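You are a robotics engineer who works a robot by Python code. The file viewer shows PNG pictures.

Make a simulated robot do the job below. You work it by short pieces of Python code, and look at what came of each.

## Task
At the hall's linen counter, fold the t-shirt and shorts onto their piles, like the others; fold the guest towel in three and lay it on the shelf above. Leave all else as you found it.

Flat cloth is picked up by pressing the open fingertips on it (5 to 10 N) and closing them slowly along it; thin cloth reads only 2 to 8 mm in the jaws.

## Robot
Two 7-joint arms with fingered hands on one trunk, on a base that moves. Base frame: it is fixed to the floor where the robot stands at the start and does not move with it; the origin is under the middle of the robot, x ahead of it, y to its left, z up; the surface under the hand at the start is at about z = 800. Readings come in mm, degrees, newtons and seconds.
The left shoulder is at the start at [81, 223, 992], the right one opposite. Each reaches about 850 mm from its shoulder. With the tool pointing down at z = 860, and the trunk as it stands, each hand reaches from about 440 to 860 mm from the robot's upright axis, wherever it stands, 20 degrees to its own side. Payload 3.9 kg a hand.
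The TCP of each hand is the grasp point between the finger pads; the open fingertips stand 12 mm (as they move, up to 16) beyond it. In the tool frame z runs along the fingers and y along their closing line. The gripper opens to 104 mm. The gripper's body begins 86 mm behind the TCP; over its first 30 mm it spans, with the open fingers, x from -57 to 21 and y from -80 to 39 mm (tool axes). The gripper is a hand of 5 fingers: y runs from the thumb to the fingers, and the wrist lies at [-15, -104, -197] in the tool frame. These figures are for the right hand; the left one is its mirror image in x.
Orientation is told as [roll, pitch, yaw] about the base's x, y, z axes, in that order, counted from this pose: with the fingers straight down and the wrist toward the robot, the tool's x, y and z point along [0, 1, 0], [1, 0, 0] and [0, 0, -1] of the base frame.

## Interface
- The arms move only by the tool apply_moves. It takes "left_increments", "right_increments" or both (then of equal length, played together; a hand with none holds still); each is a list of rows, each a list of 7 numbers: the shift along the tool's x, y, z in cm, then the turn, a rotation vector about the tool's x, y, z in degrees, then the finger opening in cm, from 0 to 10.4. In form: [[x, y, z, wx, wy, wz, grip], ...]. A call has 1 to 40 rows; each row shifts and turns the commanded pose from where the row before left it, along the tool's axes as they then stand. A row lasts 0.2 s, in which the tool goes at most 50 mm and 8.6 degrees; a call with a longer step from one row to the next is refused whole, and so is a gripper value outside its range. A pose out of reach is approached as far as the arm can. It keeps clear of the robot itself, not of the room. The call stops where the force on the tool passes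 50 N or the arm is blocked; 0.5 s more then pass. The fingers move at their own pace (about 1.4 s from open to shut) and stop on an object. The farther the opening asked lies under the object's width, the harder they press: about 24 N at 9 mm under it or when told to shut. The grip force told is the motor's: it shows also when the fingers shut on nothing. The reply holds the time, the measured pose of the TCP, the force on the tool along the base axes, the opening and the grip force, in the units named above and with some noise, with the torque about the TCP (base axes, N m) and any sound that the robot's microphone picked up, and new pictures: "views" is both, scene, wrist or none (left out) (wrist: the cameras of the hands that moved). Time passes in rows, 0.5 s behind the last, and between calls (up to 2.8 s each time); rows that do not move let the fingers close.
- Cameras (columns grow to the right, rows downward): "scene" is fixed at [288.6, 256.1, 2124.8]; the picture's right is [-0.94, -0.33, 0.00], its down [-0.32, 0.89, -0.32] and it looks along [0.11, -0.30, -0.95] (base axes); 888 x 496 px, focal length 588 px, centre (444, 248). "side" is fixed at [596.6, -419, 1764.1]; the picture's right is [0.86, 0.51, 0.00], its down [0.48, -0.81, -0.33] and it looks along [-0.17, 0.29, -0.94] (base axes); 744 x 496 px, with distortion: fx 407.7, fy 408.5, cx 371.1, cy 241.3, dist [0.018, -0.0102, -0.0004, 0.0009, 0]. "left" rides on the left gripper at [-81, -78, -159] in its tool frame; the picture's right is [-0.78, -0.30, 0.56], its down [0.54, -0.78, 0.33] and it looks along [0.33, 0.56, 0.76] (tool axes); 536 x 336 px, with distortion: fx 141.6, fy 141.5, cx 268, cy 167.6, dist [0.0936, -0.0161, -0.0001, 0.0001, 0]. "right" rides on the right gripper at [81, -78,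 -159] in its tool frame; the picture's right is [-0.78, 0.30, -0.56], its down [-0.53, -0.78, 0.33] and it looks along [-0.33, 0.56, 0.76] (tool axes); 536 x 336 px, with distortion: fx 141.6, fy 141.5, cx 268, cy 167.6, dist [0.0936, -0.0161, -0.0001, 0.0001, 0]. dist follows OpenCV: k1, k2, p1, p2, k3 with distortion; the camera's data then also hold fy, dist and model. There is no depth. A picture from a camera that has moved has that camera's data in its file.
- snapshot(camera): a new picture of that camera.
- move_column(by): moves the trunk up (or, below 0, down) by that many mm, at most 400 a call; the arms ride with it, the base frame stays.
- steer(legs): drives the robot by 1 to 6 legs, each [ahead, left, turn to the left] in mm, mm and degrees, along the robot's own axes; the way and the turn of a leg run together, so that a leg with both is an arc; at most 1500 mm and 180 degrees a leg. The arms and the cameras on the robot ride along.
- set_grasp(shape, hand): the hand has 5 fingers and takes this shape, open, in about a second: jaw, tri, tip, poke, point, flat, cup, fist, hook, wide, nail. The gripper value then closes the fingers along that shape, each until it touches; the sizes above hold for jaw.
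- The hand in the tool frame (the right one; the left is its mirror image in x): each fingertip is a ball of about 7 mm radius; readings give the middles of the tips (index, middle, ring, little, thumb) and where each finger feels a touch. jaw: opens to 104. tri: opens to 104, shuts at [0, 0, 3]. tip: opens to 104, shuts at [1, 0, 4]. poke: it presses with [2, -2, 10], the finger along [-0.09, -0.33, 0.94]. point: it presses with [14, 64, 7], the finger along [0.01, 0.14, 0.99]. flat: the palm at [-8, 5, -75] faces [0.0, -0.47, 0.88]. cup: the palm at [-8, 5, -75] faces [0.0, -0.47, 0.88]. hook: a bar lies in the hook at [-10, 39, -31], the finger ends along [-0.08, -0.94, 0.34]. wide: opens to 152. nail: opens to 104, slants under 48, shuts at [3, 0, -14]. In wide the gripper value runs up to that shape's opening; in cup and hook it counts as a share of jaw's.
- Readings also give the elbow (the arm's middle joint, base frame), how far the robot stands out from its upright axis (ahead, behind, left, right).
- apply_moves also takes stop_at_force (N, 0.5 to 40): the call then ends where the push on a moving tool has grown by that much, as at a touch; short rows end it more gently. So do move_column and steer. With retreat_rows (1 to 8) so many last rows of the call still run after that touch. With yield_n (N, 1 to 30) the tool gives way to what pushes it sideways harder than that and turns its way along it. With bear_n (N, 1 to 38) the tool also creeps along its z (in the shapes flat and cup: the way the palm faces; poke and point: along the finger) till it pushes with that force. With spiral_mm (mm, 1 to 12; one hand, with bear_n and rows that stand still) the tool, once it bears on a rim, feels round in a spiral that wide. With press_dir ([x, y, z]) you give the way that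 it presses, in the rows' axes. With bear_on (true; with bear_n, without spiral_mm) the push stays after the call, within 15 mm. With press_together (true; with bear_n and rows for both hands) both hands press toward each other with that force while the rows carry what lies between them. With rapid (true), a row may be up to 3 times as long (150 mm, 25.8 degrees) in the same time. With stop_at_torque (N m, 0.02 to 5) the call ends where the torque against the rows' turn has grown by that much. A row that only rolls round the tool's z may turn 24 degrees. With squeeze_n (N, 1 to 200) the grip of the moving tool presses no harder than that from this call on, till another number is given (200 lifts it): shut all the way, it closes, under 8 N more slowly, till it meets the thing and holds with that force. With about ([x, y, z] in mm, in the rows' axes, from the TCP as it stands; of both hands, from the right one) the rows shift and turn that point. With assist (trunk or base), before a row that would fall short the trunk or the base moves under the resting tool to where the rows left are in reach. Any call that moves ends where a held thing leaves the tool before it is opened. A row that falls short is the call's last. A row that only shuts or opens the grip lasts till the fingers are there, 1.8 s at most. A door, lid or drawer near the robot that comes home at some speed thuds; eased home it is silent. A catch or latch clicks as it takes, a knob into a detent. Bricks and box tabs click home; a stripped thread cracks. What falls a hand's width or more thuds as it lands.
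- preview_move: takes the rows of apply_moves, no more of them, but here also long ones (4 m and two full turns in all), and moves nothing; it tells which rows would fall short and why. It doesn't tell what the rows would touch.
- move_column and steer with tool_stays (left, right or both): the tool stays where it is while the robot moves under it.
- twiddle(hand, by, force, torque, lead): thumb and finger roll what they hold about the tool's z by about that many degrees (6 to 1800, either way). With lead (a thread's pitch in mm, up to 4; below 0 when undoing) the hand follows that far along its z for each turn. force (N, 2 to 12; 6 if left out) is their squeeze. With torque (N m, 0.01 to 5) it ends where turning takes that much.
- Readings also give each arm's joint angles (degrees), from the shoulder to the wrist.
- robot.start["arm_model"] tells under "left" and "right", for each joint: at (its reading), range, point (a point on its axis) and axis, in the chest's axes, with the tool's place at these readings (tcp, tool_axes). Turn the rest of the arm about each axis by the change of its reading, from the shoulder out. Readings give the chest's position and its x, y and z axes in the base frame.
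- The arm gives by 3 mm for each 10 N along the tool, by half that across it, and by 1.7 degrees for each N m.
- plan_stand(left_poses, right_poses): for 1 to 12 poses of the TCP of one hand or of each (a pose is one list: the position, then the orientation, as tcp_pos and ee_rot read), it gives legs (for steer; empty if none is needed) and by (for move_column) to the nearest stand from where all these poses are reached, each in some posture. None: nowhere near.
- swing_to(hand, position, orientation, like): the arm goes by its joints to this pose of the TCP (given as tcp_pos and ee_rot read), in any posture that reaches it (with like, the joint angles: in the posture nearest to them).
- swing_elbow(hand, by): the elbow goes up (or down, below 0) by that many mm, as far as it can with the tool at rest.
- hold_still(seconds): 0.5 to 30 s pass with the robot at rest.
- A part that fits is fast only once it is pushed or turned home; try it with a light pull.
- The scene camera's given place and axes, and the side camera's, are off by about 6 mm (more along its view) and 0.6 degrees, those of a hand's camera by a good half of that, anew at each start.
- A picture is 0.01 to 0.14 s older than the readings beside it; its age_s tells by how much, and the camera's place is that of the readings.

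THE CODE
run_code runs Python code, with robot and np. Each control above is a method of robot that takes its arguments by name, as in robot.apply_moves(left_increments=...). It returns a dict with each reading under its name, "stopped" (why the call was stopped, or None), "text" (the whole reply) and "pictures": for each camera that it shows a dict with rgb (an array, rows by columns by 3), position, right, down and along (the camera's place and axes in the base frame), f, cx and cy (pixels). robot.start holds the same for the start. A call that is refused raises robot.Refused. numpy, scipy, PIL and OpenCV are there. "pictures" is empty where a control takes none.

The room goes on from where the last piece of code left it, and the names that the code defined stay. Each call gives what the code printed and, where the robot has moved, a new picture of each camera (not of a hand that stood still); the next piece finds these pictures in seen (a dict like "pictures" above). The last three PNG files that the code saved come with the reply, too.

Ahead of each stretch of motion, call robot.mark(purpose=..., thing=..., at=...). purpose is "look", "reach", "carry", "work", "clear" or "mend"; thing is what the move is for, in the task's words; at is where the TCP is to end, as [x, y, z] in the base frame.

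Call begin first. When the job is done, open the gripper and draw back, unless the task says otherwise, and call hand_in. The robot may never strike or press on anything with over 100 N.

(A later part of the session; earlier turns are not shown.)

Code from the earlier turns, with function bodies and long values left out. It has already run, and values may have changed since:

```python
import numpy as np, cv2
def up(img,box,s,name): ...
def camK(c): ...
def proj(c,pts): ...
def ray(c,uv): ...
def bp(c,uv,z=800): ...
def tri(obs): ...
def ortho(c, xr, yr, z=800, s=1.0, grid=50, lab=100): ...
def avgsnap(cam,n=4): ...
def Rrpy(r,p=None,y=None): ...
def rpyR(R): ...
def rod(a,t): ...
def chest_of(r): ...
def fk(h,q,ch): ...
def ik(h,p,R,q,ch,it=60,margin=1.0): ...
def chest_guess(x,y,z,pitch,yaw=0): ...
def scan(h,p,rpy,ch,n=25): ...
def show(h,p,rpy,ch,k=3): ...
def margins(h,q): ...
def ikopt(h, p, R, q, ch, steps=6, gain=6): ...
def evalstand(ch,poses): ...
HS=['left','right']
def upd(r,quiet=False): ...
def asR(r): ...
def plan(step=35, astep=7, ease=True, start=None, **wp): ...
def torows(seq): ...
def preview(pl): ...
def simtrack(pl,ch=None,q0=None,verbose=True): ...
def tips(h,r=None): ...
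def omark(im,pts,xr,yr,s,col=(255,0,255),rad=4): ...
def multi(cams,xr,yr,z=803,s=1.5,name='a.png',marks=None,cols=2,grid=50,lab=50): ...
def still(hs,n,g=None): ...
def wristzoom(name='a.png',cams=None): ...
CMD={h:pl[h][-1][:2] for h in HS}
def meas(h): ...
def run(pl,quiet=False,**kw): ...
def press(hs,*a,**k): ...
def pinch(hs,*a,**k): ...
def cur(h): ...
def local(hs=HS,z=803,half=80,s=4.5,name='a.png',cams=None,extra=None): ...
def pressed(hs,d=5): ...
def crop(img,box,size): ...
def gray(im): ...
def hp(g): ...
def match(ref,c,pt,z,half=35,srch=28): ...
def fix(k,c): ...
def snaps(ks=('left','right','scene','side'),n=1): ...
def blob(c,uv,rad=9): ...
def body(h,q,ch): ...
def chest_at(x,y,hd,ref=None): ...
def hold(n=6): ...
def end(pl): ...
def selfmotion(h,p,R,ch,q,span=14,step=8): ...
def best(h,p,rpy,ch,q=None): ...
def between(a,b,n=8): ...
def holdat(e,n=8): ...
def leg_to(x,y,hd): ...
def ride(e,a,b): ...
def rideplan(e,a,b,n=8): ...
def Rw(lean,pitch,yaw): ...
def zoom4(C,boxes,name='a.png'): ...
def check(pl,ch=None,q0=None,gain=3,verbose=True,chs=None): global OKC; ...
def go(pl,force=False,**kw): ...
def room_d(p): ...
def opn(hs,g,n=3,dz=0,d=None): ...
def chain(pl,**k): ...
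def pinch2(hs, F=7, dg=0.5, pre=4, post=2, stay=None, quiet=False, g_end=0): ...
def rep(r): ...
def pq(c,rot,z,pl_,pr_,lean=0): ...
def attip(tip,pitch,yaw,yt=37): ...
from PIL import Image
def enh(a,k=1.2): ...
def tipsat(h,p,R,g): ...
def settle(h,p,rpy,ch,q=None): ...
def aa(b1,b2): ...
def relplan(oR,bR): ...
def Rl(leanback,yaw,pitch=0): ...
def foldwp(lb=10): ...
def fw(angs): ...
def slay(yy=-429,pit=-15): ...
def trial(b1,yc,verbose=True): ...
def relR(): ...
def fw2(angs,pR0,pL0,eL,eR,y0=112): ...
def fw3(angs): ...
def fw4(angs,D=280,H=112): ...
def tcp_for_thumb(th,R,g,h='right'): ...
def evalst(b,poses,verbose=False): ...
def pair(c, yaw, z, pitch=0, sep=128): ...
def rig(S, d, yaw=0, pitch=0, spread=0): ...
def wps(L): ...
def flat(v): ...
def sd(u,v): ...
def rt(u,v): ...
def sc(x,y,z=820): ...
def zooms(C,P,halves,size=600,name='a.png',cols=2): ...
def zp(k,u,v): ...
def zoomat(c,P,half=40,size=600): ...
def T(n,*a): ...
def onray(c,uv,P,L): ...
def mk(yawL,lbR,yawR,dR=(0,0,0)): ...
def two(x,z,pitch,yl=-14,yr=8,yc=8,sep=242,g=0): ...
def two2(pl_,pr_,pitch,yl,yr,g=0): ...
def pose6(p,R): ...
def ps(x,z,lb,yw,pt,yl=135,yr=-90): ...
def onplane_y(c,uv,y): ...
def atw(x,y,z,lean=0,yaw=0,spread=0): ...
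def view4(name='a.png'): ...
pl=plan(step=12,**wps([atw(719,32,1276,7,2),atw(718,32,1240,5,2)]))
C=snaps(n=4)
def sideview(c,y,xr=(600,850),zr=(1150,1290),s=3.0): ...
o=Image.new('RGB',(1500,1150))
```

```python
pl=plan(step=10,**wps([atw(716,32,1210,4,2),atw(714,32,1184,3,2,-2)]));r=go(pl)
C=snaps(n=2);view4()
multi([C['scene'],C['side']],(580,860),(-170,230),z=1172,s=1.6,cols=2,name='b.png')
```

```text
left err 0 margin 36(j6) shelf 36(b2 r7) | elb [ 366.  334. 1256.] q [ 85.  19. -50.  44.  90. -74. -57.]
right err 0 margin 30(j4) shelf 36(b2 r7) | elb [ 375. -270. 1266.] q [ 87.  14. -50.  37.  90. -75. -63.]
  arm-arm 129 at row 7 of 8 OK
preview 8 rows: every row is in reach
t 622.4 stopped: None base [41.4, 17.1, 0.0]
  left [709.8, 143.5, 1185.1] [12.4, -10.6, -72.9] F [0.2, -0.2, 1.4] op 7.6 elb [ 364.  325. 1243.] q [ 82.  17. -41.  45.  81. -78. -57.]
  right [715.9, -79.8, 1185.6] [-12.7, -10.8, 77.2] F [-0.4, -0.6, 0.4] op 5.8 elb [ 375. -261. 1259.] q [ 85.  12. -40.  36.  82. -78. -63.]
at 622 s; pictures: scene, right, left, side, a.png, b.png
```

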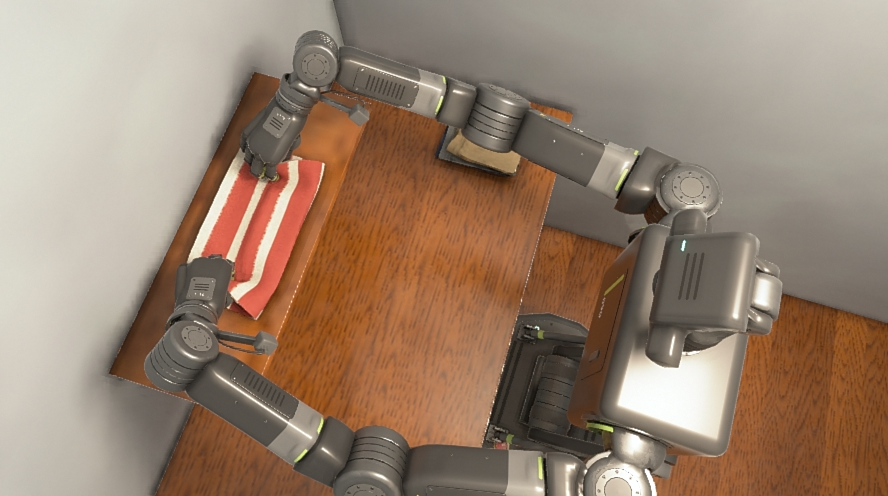

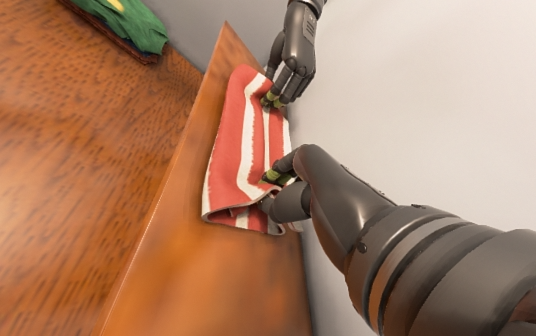

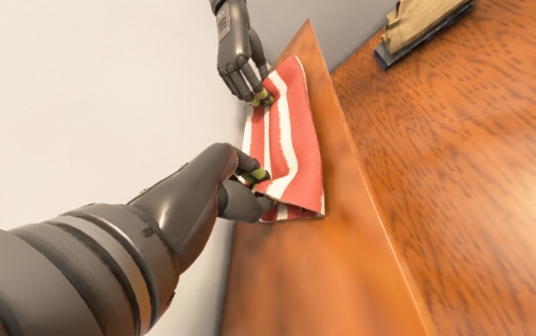

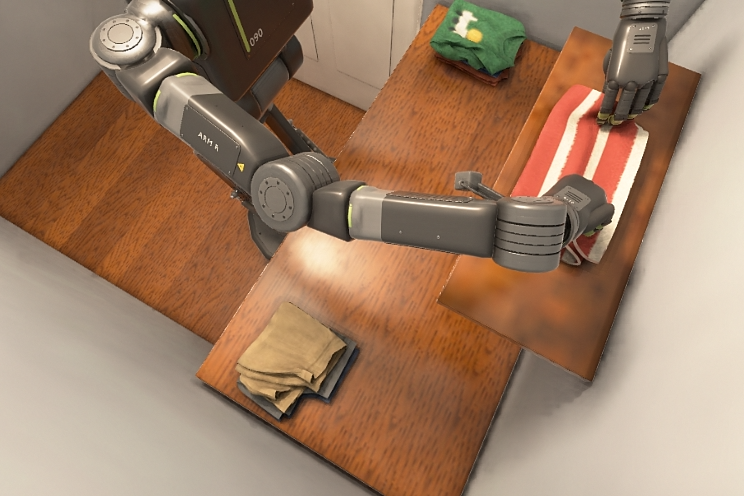

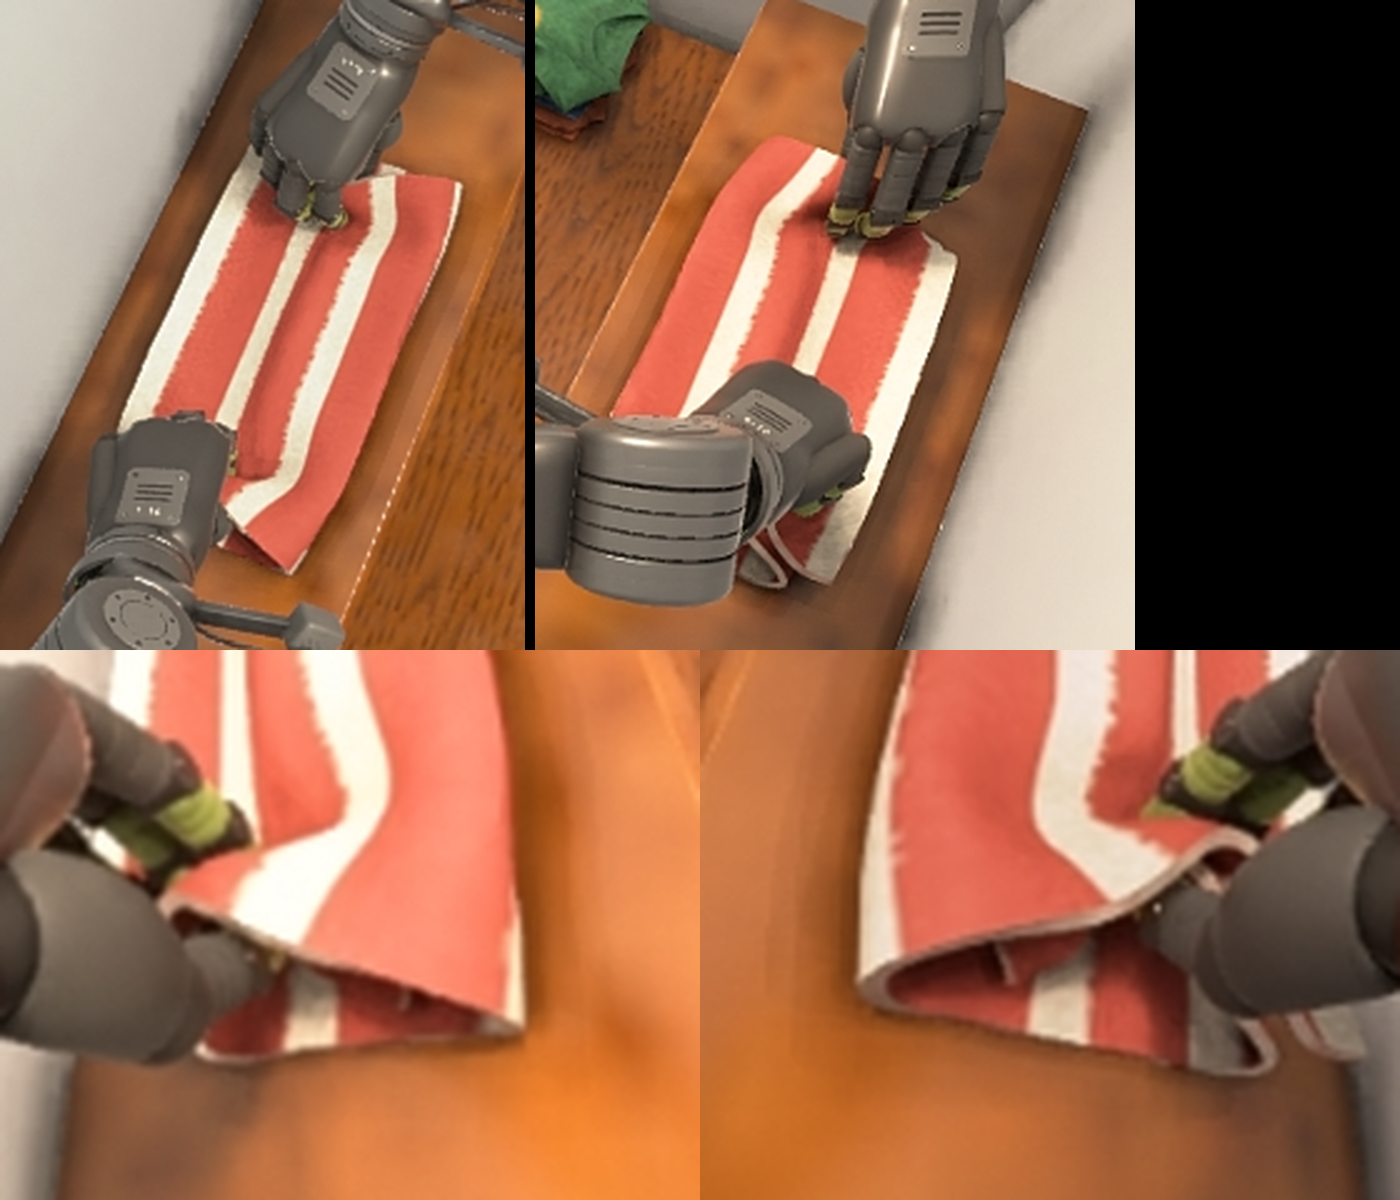

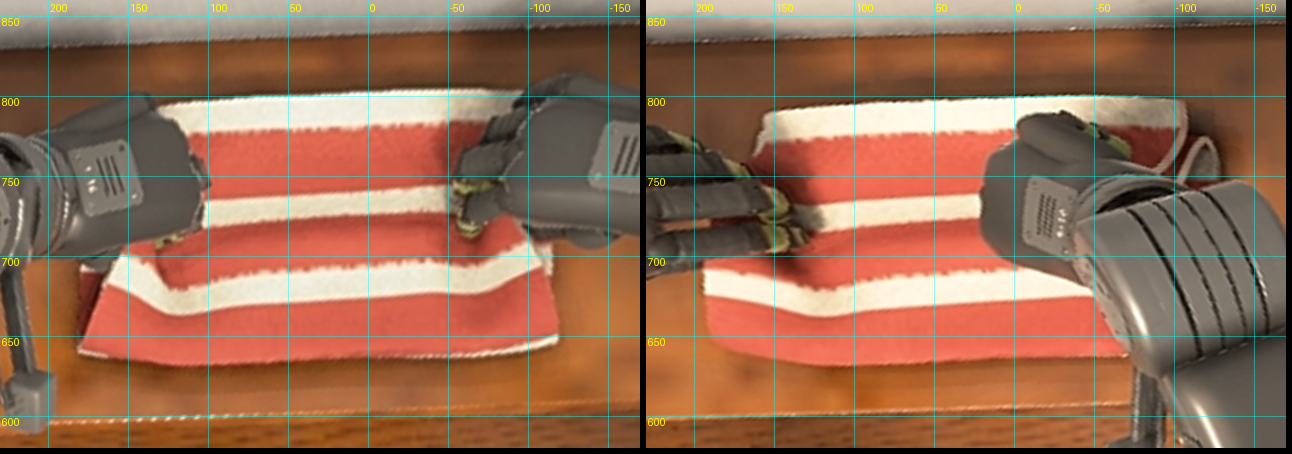

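```python
E={h:cur(h) for h in HS};pl={}
for h in HS:
    p,R=E[h];y=flat(R[:,1])
    pl[h]=[(p,R,0)]+[(p+[0,0,7*k/6]-y*29*k/6,R,round(0.8+5.8*k/6,2)) for k in range(1,7)]
pl=chain(pl,step=12,**{h:[(pl[h][-1][0]-flat(E[h][1][:,1])*14+[-2,0,8],None,6.6),(pl[h][-1][0]-flat(E[h][1][:,1])*22+[-4,0,36],None,6.6)] for h in HS})
robot.mark(purpose='clear',thing='guest towel',at=list(pl['right'][-1][0].round()))
r=go(pl,force=False)
C=snaps(n=2);view4()
multi([C['scene'],C['side']],(580,860),(-170,230),z=1172,s=1.6,cols=2,name='b.png')
```

```text
left err 0 margin 36(j6) shelf 38(b2 r0) | elb [ 352.  371. 1277.] q [ 89.  26. -53.  48.  95. -79. -56.]
right err 0 margin 35(j6) shelf 39(b2 r0) | elb [ 365. -307. 1287.] q [ 91.  21. -52.  40.  96. -80. -62.]
  arm-arm 140 at row 0 of 12 OK
preview 12 rows: every row is in reach
t 625.2 stopped: None base [41.4, 17.1, 0.0]
  left [689.9, 191.0, 1228.9] [12.4, -10.6, -73.0] F [0.8, -1.2, 0.6] op 65.7 elb [ 355.  356. 1260.] q [ 85.  24. -41.  49.  85. -84. -56.]
  right [702.6, -127.3, 1228.3] [-12.7, -10.8, 77.2] F [-0.1, 0.3, 0.5] op 64.1 elb [ 368. -293. 1275.] q [ 88.  18. -40.  40.  85. -84. -62.]
at 625 s; pictures: scene, right, left, side, a.png, b.png
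```

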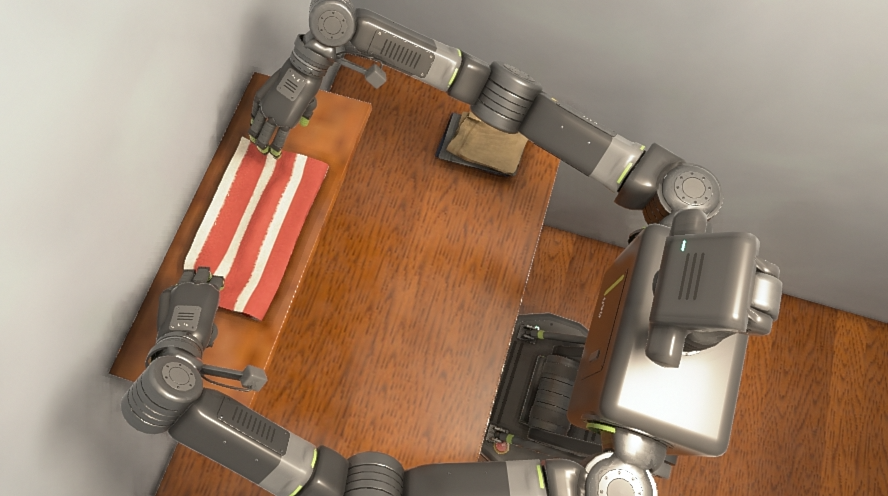

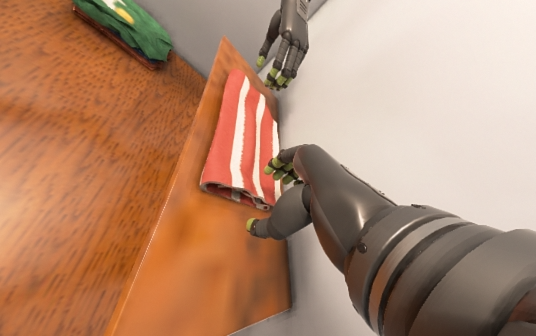

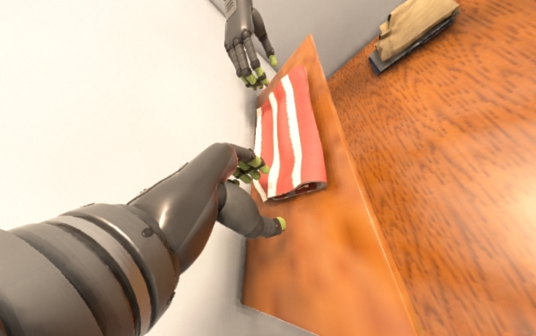

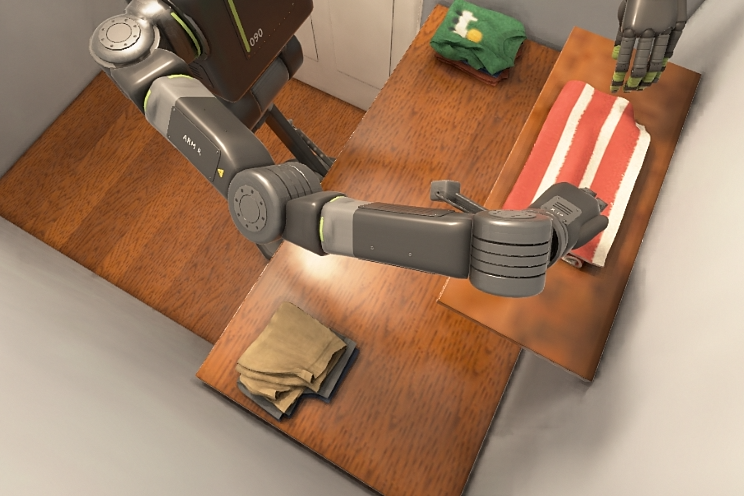

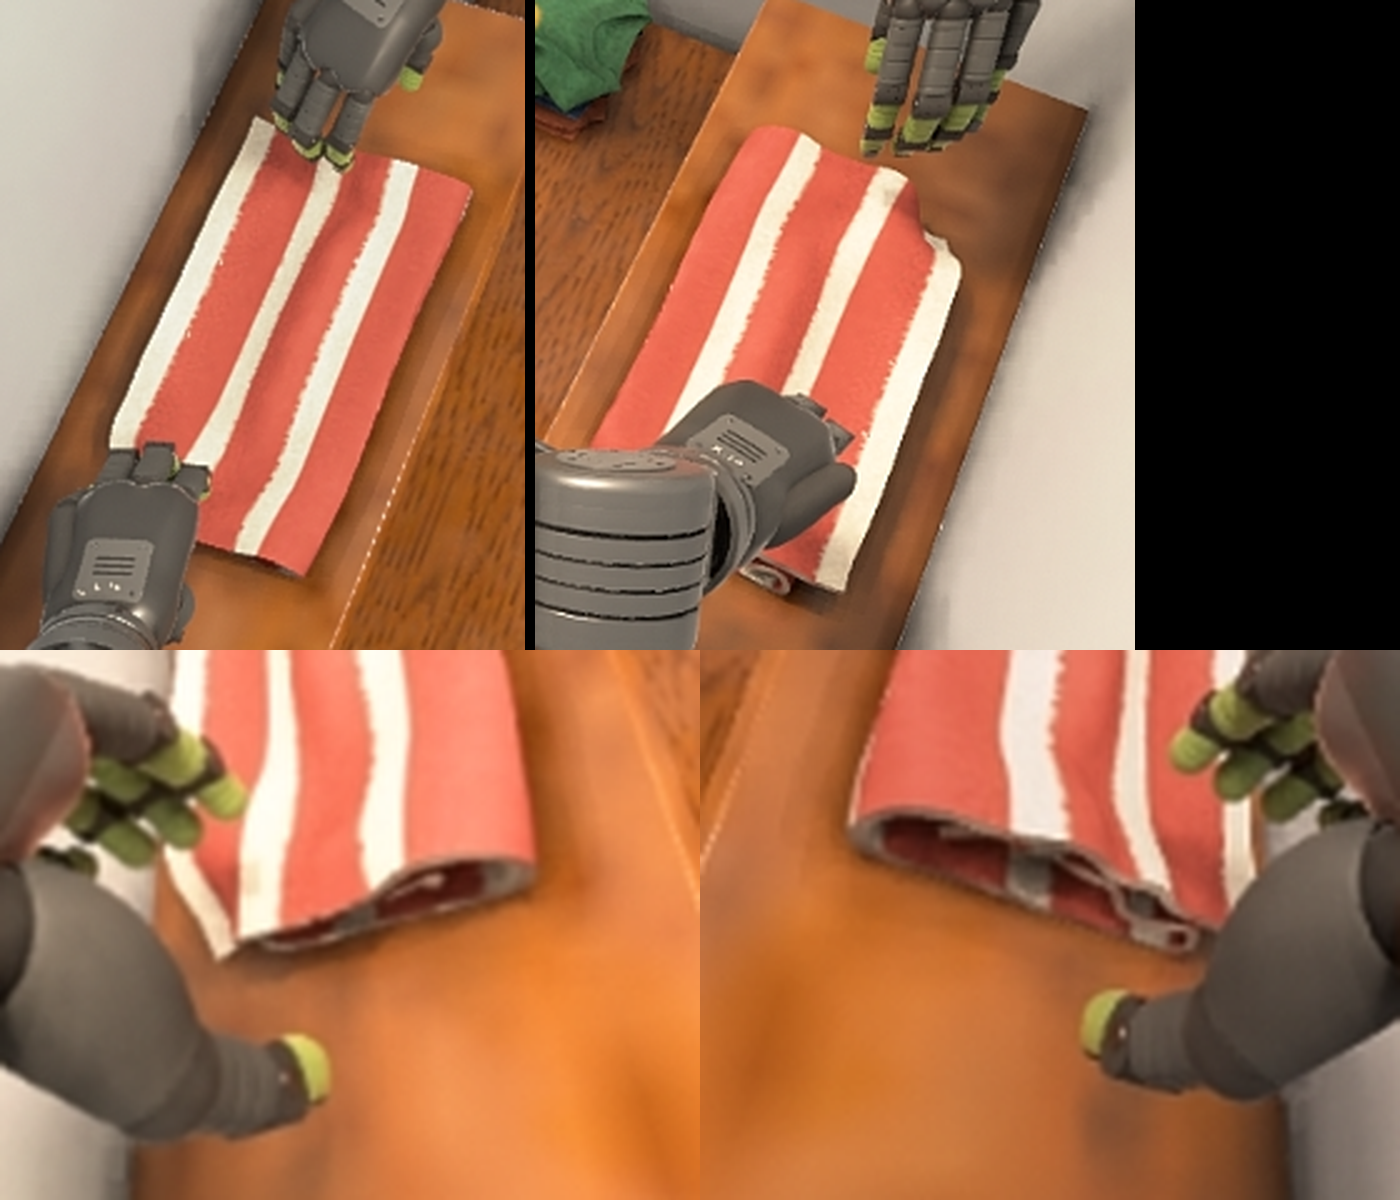

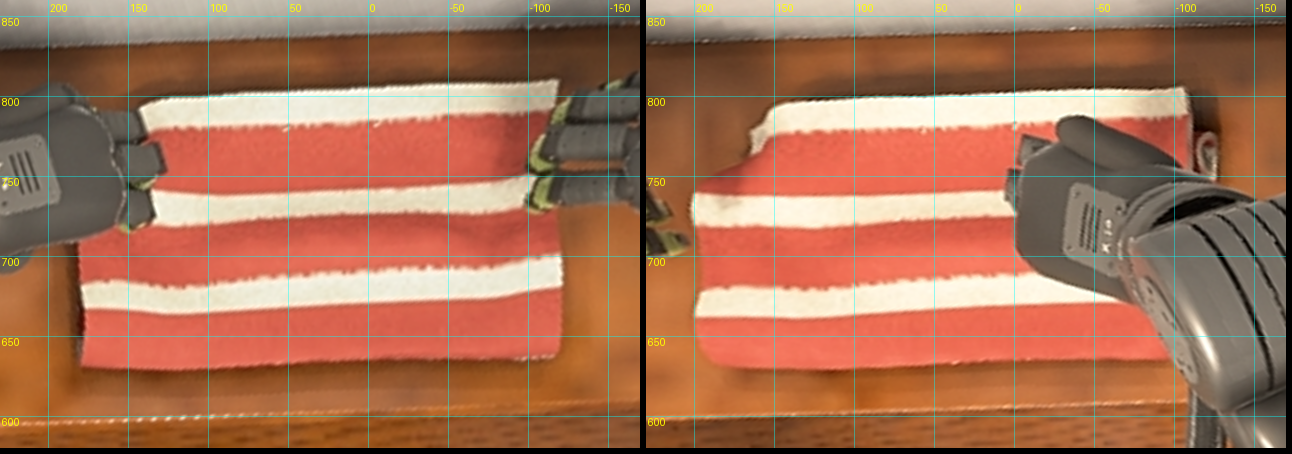

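```python
C=snaps(n=5)
o=Image.new('RGB',(1500,1400))
o.paste(zoomat(C['left'],(720,180,1172),45,720)[0],(0,0));o.paste(zoomat(C['right'],(715,-118,1172),48,720)[0],(750,0))
o.paste(zoomat(C['side'],(765,170,1172),36,660)[0],(0,730));o.paste(zoomat(C['side'],(765,-115,1172),30,660)[0],(750,730))
o.save('a.png')
```

```text
at 625 s; pictures: a.png
```

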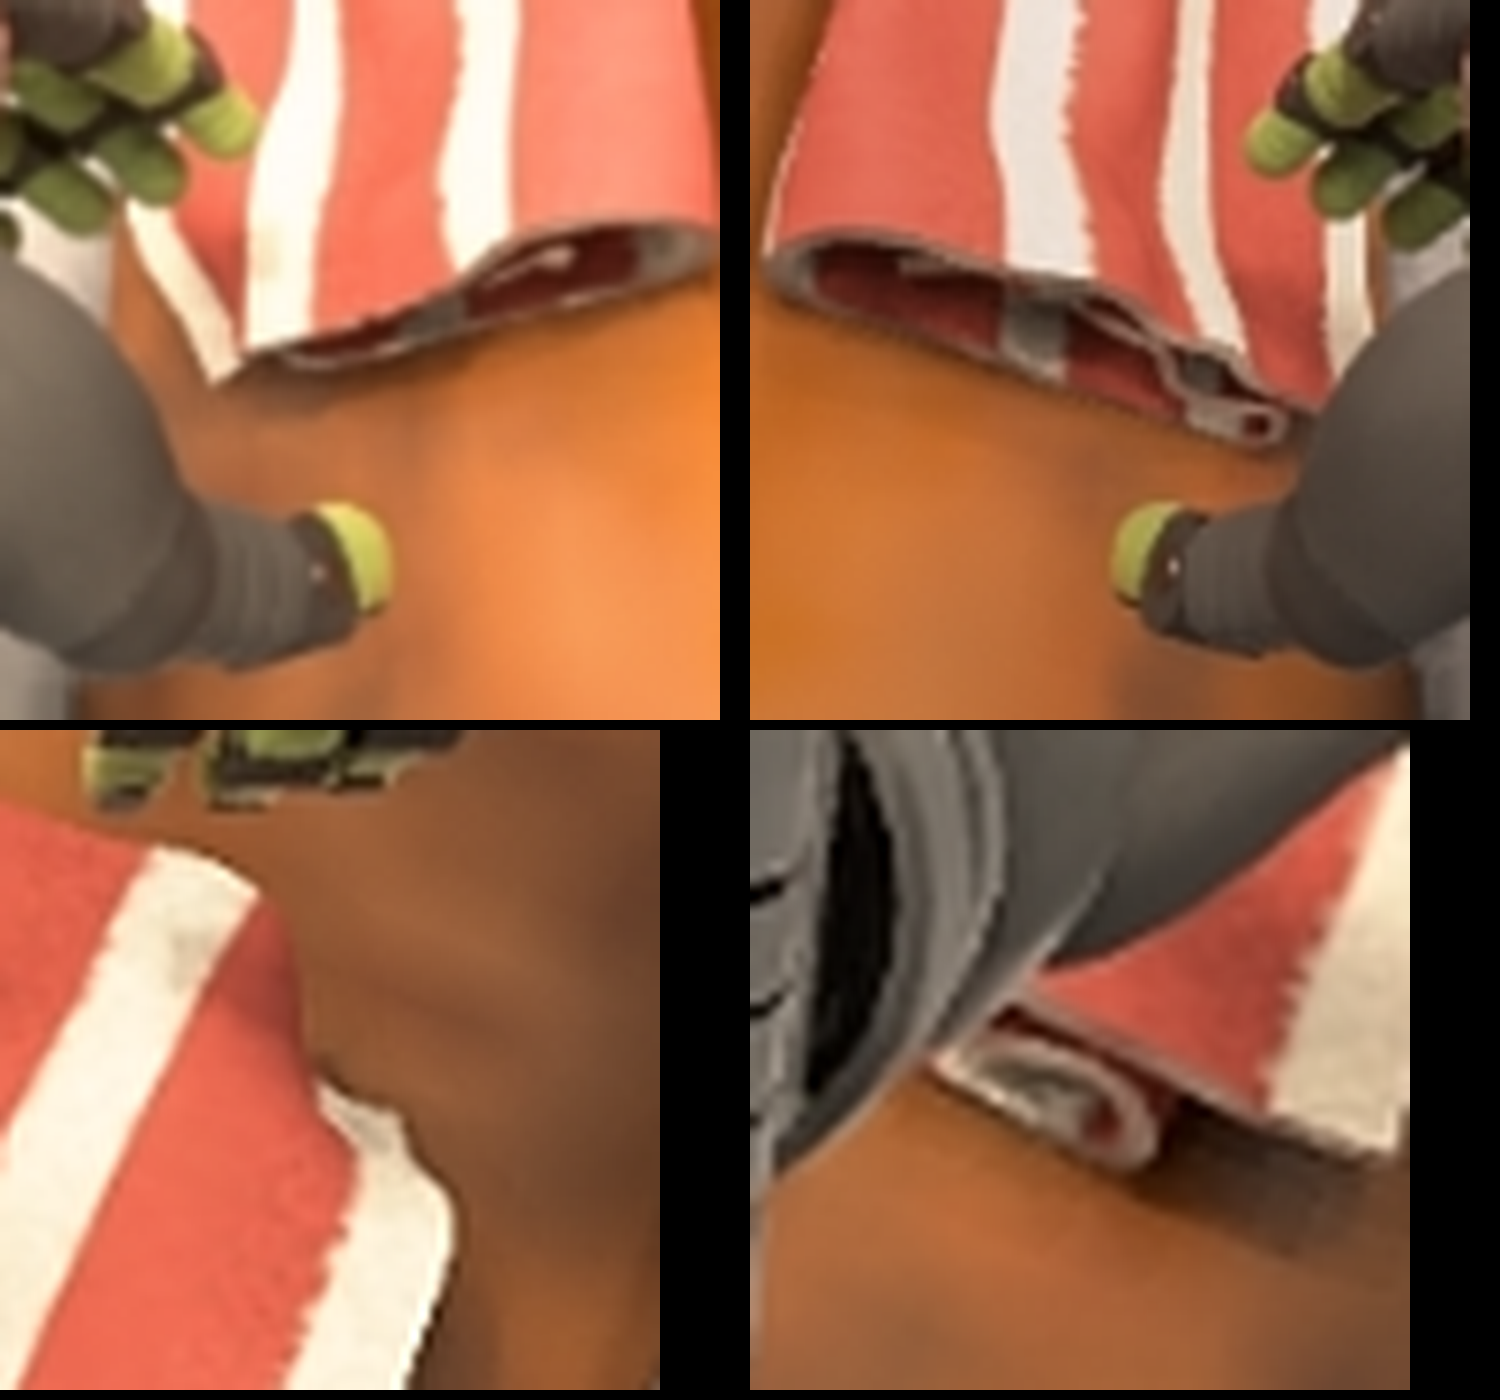

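```python
C=snaps(['scene','side','left','right'],1)
import inspect
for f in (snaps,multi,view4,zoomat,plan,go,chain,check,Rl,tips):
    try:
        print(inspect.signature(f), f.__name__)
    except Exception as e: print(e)
view4()
```

```text
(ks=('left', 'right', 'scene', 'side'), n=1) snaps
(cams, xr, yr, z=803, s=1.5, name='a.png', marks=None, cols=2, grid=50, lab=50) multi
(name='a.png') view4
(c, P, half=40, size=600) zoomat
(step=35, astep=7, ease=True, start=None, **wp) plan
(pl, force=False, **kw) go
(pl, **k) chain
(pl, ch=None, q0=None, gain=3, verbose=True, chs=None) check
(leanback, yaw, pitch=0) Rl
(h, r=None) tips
at 625 s; pictures: a.png
```

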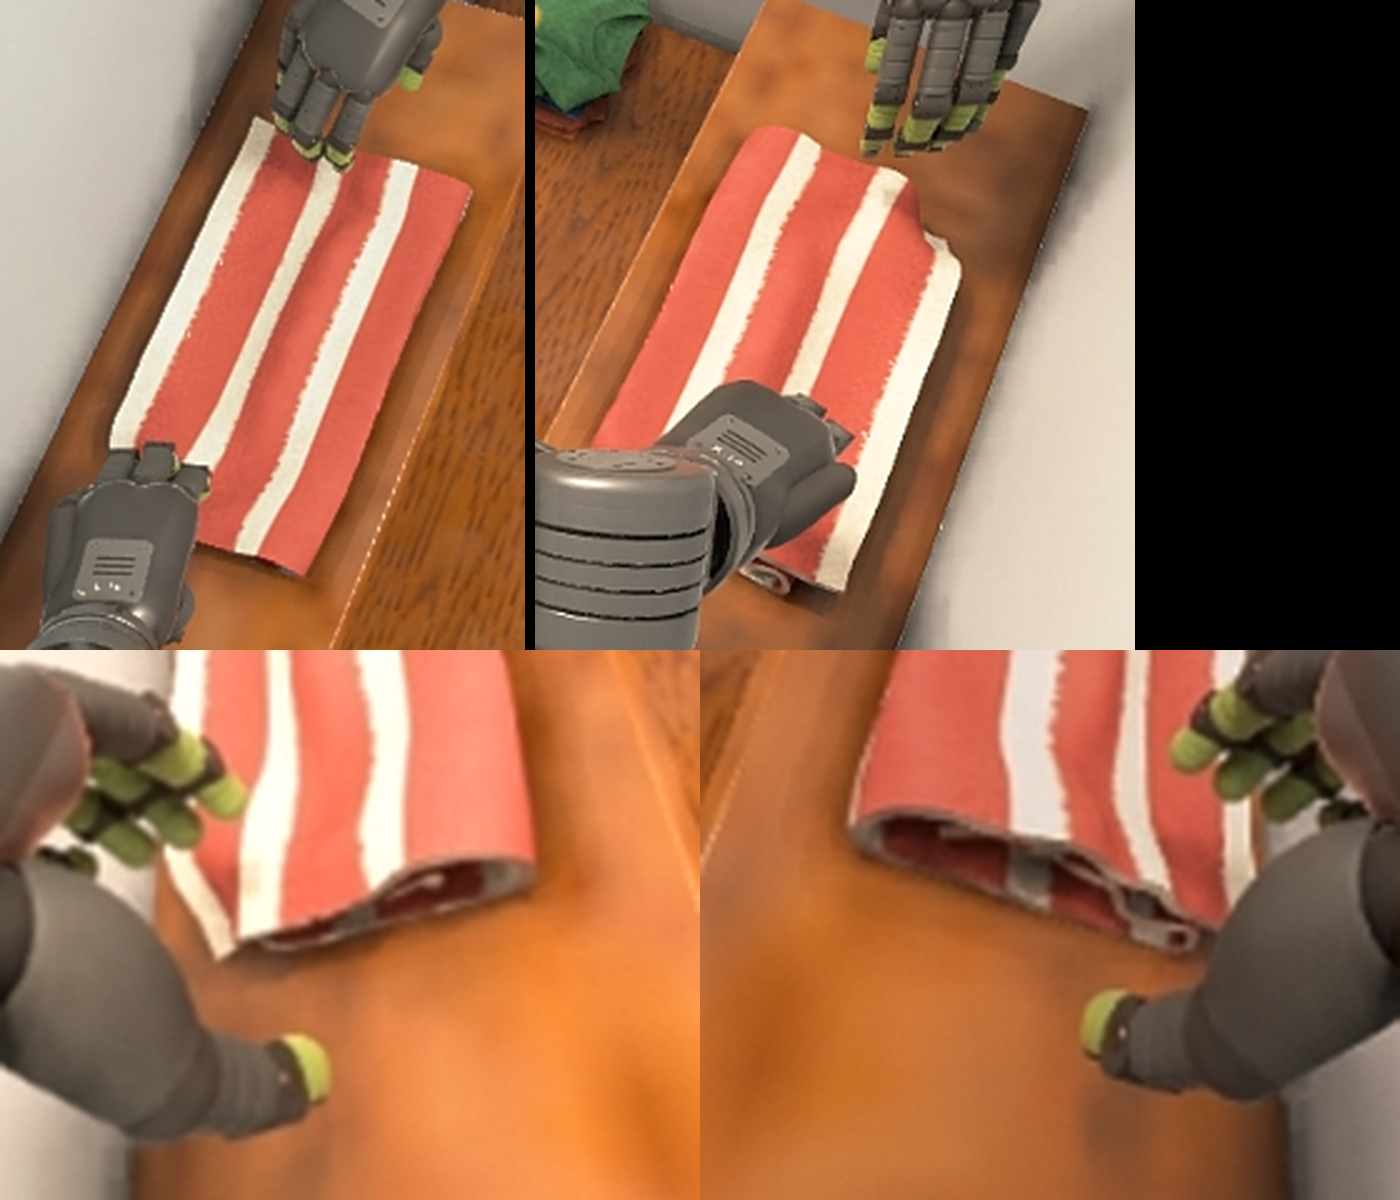

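```python
C=snaps(['scene','side','left','right'],6)
multi([C['scene'],C['side'],C['left'],C['right']],(590,860),(-170,250),z=1172,s=1.8,cols=2,name='a.png')
from PIL import Image
Image.fromarray(np.asarray(C['scene']['rgb']).astype(np.uint8)).resize((1776,992),Image.LANCZOS).save('b.png')
Image.fromarray(np.asarray(C['left']['rgb']).astype(np.uint8)).resize((1608,1008),Image.LANCZOS).save('c.png')
print(tips('left'))
```

```text
[[ 696.33315427  152.43825948 1230.00756239]
 [ 712.80492899  156.95418041 1234.96105569]
 [ 726.47072924  161.16896161 1242.21581433]
 [ 737.61201974  168.75333847 1254.86804235]
 [ 678.60832335  229.28152747 1218.18586481]]
at 625 s; pictures: a.png, b.png, c.png
```

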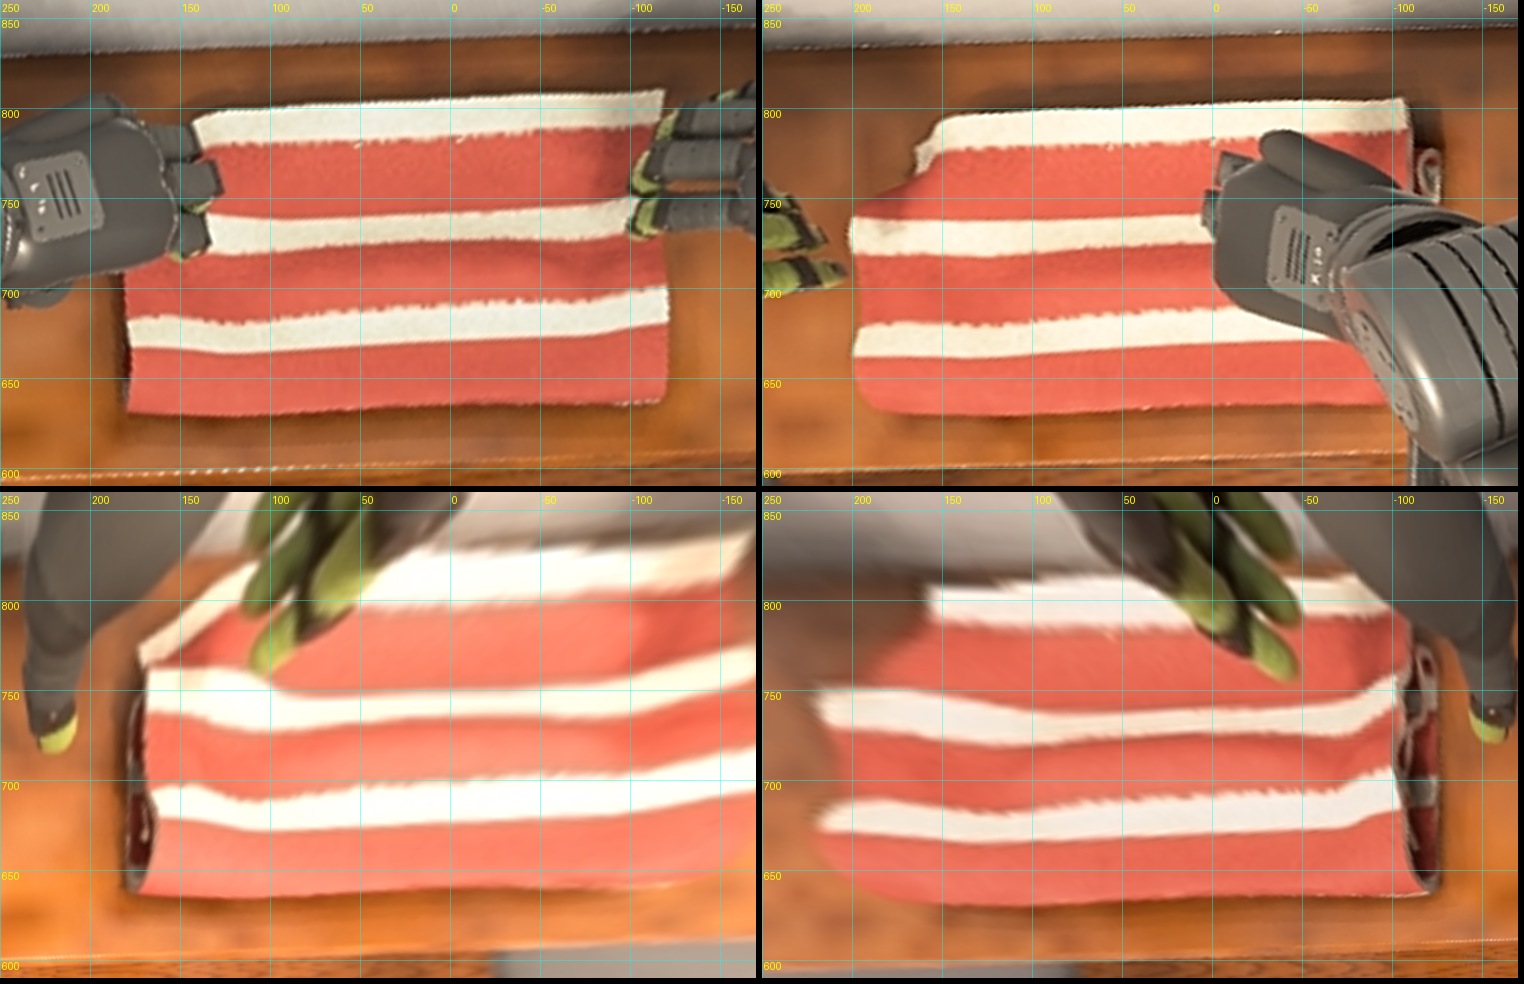

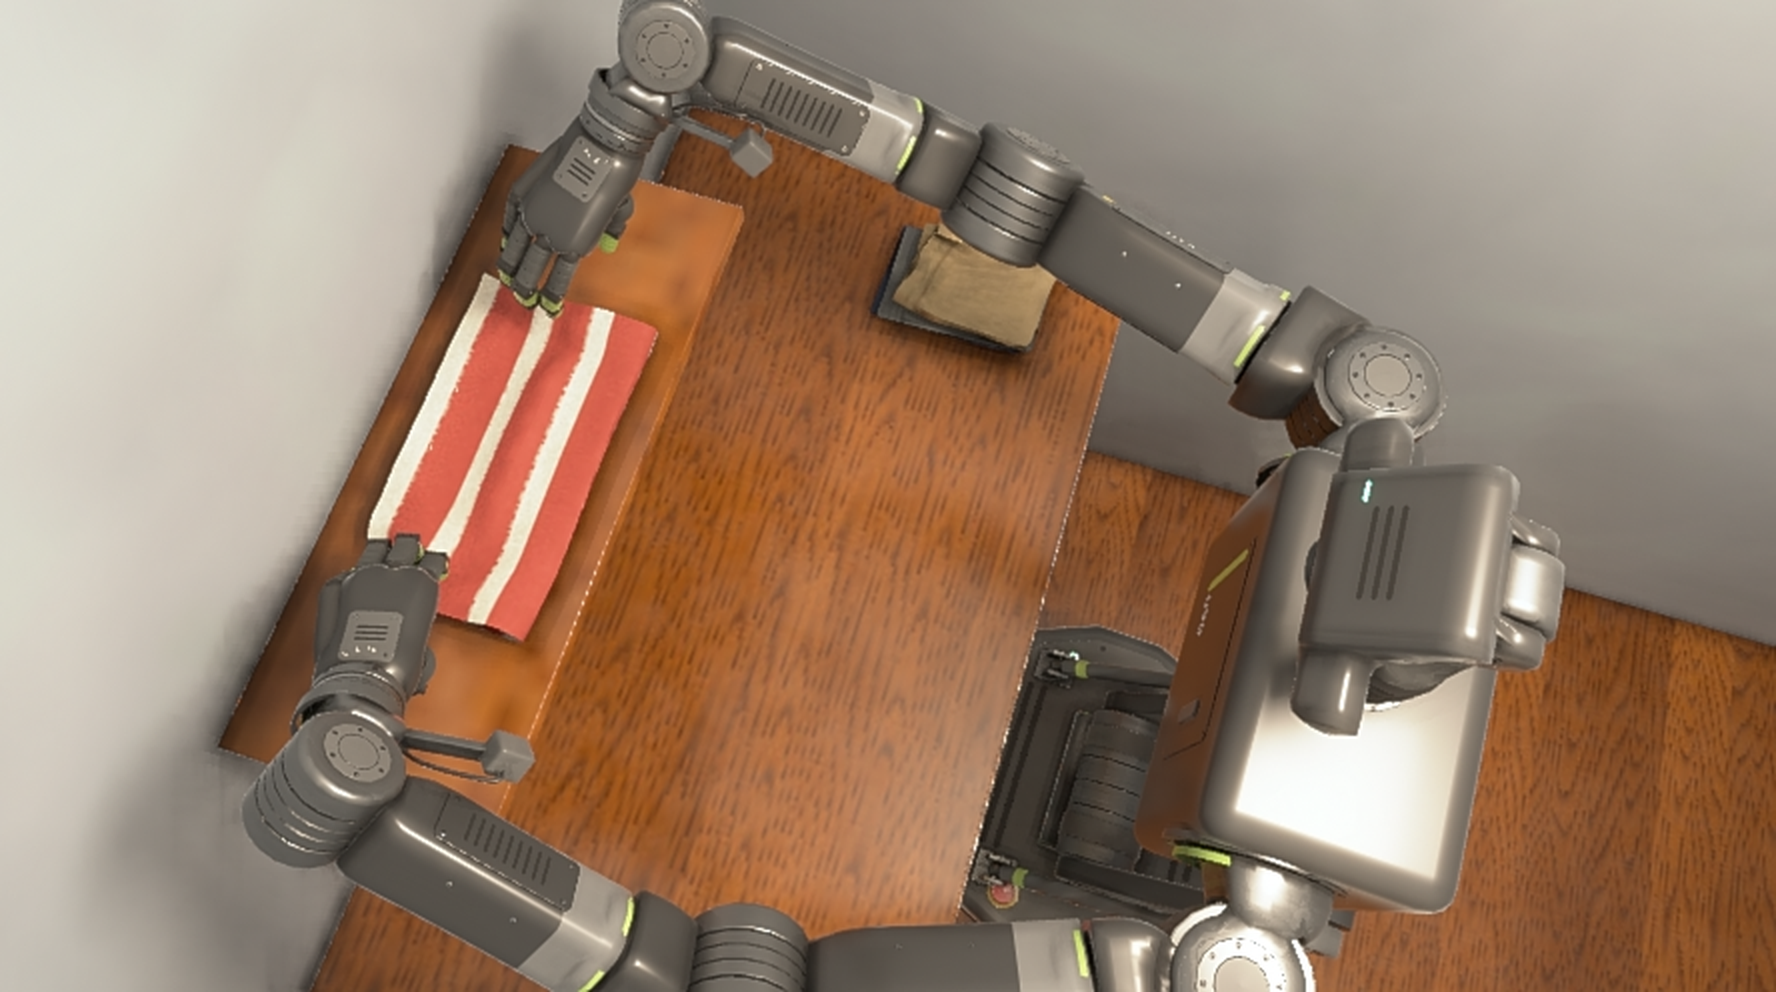

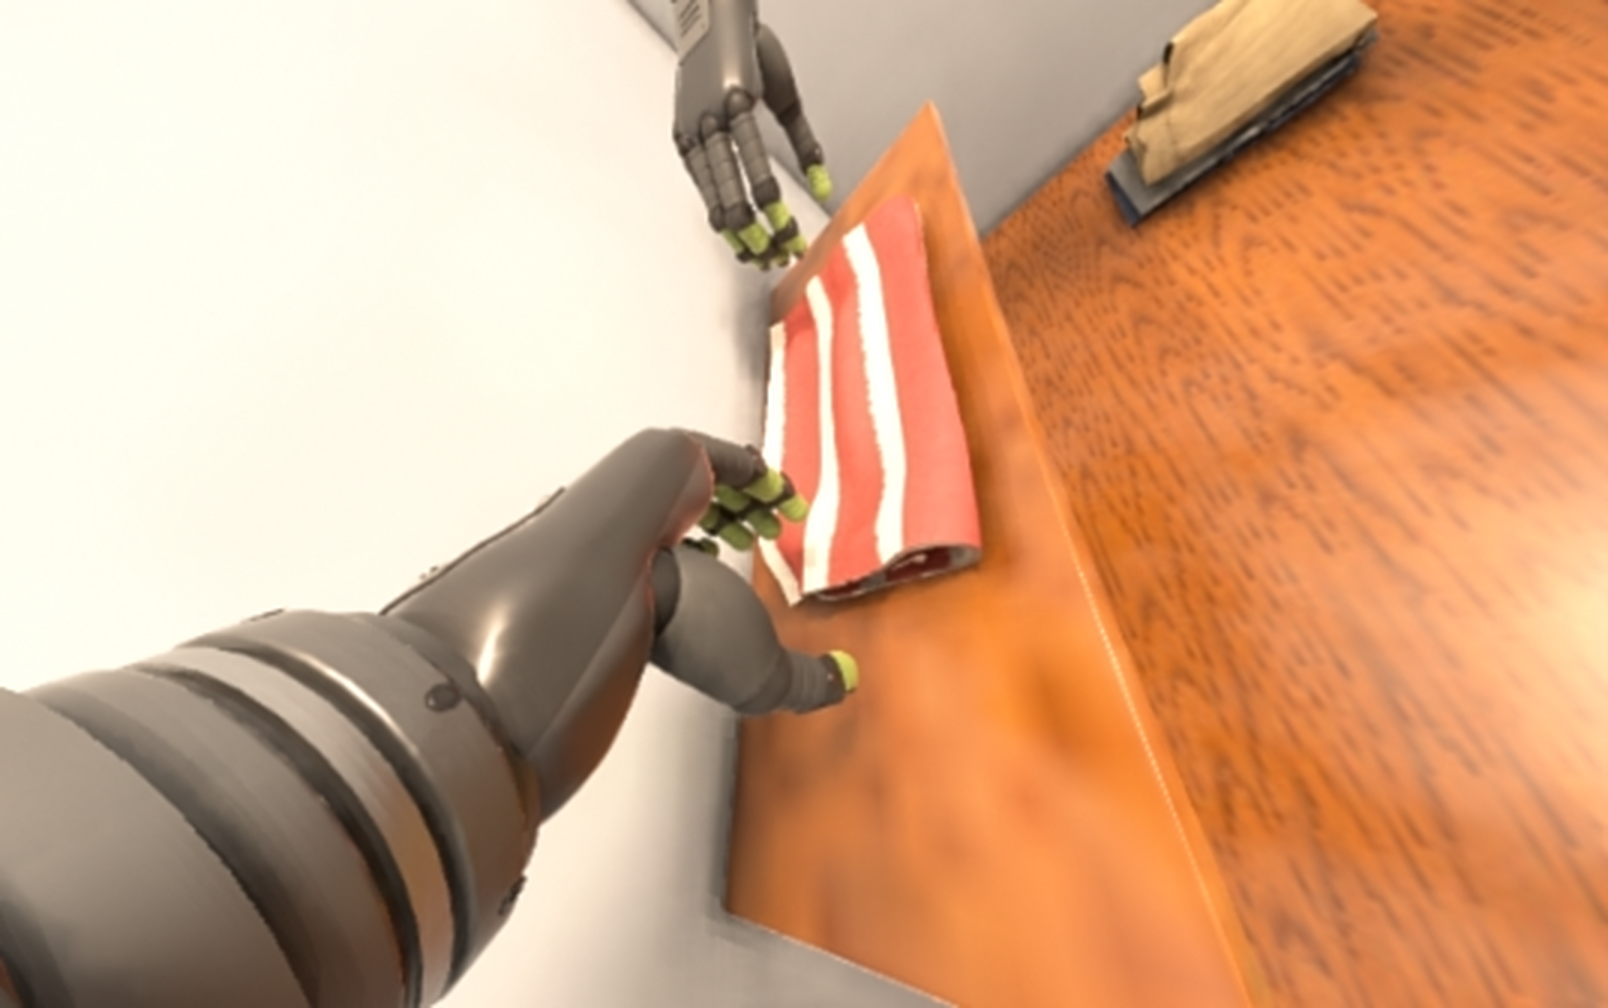

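```python
print(cur('left'),cur('right'))
pl=plan(step=38,astep=7,
  left=[((660,205,1262),(12,-14,-66),8.5),((560,222,1275),(8,-24,-48),10.4),((440,225,1262),(3,-30,-28),10.4)],
  right=[((672,-145,1262),(-12,-14,70),8.5),((565,-175,1275),(-8,-24,50),10.4),((440,-190,1262),(-3,-30,28),10.4)])
print(type(pl))
r=check(pl)
```

```text
(array([ 689.9,  191. , 1228.9]), array([[ 0.92244741,  0.28738248,  0.25787997],
       [ 0.32332619, -0.93998575, -0.10902736],
       [ 0.21107094,  0.18395135, -0.96000571]])) (array([ 702.6, -127.3, 1228.3]), array([[-0.94216517,  0.21762426,  0.25488127],
       [ 0.25629956,  0.95787678,  0.12954773],
       [-0.21595212,  0.18738131, -0.95825515]]))
<class 'dict'>
left err 0 margin 5(j4) lw 9(b16 r9) | elb [ 142.  554. 1246.] q [ 65.  76. -34. 139.  69. -61.  38.]
right err 0 margin 5(j4) rw 10(b16 r9) | elb [ 145. -521. 1246.] q [ 64.  75. -33. 139.  69. -62.  38.]
  arm-arm 236 at row 0 of 10 OK
at 625 s; pictures: none, as the robot has not moved
```

```python
pl=plan(step=36,astep=7,
  left=[((665,203,1258),(12,-13,-68),9.0),((600,212,1272),(10,-18,-58),10.4)],
  right=[((677,-141,1258),(-12,-13,72),9.0),((608,-155,1272),(-10,-18,60),10.4)])
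check(pl)
robot.mark(purpose='clear',thing='guest towel',at=[600,212,1272])
r=go(pl)
if r is not None:
    robot.mark(purpose='clear',thing='guest towel',at=[400,212,1272])
    r=robot.steer(legs=[[-200,0,0]]); upd(r); CMD['left']=None; CMD['right']=None
    print(r['text'][:1500])
C=snaps(['scene','side','left','right'],4)
Image.fromarray(np.asarray(C['scene']['rgb']).astype(np.uint8)).resize((1776,992),Image.LANCZOS).save('b.png')
Image.fromarray(np.asarray(C['side']['rgb']).astype(np.uint8)).resize((1488,992),Image.LANCZOS).save('c.png')
multi([C['scene'],C['side']],(590,860),(-170,250),z=1172,s=1.8,cols=2,name='a.png')
```

```text
left err 0 margin 32(j6)  | elb [ 292.  461. 1243.] q [ 80.  45. -44.  87.  90. -73. -22.]
right err 0 margin 32(j6)  | elb [ 307. -413. 1244.] q [ 81.  42. -44.  85.  89. -73. -23.]
  arm-arm 234 at row 0 of 6 OK
left err 0 margin 32(j6)  | elb [ 292.  461. 1243.] q [ 80.  45. -44.  87.  90. -73. -22.]
right err 0 margin 32(j6)  | elb [ 307. -413. 1244.] q [ 81.  42. -44.  85.  89. -73. -23.]
  arm-arm 234 at row 0 of 6 OK
preview 6 rows: every row is in reach
t 627.1 stopped: None base [41.4, 17.1, 0.0]
  left [600.1, 213.9, 1273.3] [10.0, -17.4, -58.1] F [0.1, -0.5, -0.5] op 96.6 elb [ 301.  444. 1222.] q [ 75.  40. -34.  87.  84. -80. -23.]
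  right [608.6, -154.7, 1272.2] [-10.2, -17.7, 59.8] F [-0.2, -0.1, -0.3] op 95.0 elb [ 316. -396. 1226.] q [ 76.  37. -36.  86.  83. -79. -23.]
t 629.2 stopped: None base [-158.8, 10.3, 0.1]
  left [399.6, 213.1, 1273.1] [10.1, -17.5, -58.3] F [0.0, 0.3, -1.3] op 96.6 elb [ 106.  445. 1222.] q [ 76.  40. -34.  87.  84. -80. -23.]
  right [408.3, -156.0, 1272.1] [-10.3, -18.0, 60.2] F [0.3, 0.8, -0.6] op 95.0 elb [ 116. -395. 1221.] q [ 76.  37. -36.  86.  83. -79. -23.]
clock: 629.2
left_tcp_pos: [399.6, 213.1, 1273.1]
left_ee_rot: [10.1, -17.5, -58.3]
left_force: [0.0, 0.3, -1.3]
left_torque: [0.0, 0.01, 0.02]
left_opening: 96.6
left_gripper_force: 0.1
left_shape: jaw
left_fingertips: [[-5.3, 57.9, 3.0], [10.5, 59.1, 2.9], [28.4, 60.0, -0.1], [43.0, 57.3, -18.0], [-0.3, -59.3, 0.4]]
left_joint angles: [75.5, 40.2, -33.9, 86.9, 83.9, -80.4, -22.8]
left_elbow: [106.1, 444.7, 1222.1]
right_tcp_pos: [408.3, -156.0, 1272.1]
right_ee_rot: [-10.3, -18.0, 60.2]
right_force: [0.3, 0.8, -0.6]
right_torque: [-0.03, -0.02, -0.02]
right_opening: 95.0
right_gripper_force: 0.0
right_shape: jaw
right_fingertips: [[6.3, 58.9, 2.6], [-11.2, 58.6, 4.5], [-26.8, 58.7, 0.1], [-42.2, 57.4, -19.0], [-0.3, -59.8, 0.5]]
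right_joint angles: [76.3, 37.4, -35.6, 85.7, 83.1, -79.1, -22.9]
right_elbow: [115.8, -395.4, 1220.7]
trunk travel left (down, up): [-384.0, 8.0]
robot x, y, heading: [-158.8, 10.3, 0.1]
stands out: [633.0, 307.0, 505.0, 492.0]
chest position: [-187.0, 15.1, 1271.8]
chest axes: [[1.0, 0.0023, -0.0009], [-0.0023, 1.0, -0.0001], [0.0009, 0.0001, 1.0]]
stops so far: 1
at 634 s; pictures: scene, right, left, side, b.png, c.png, a.png
```

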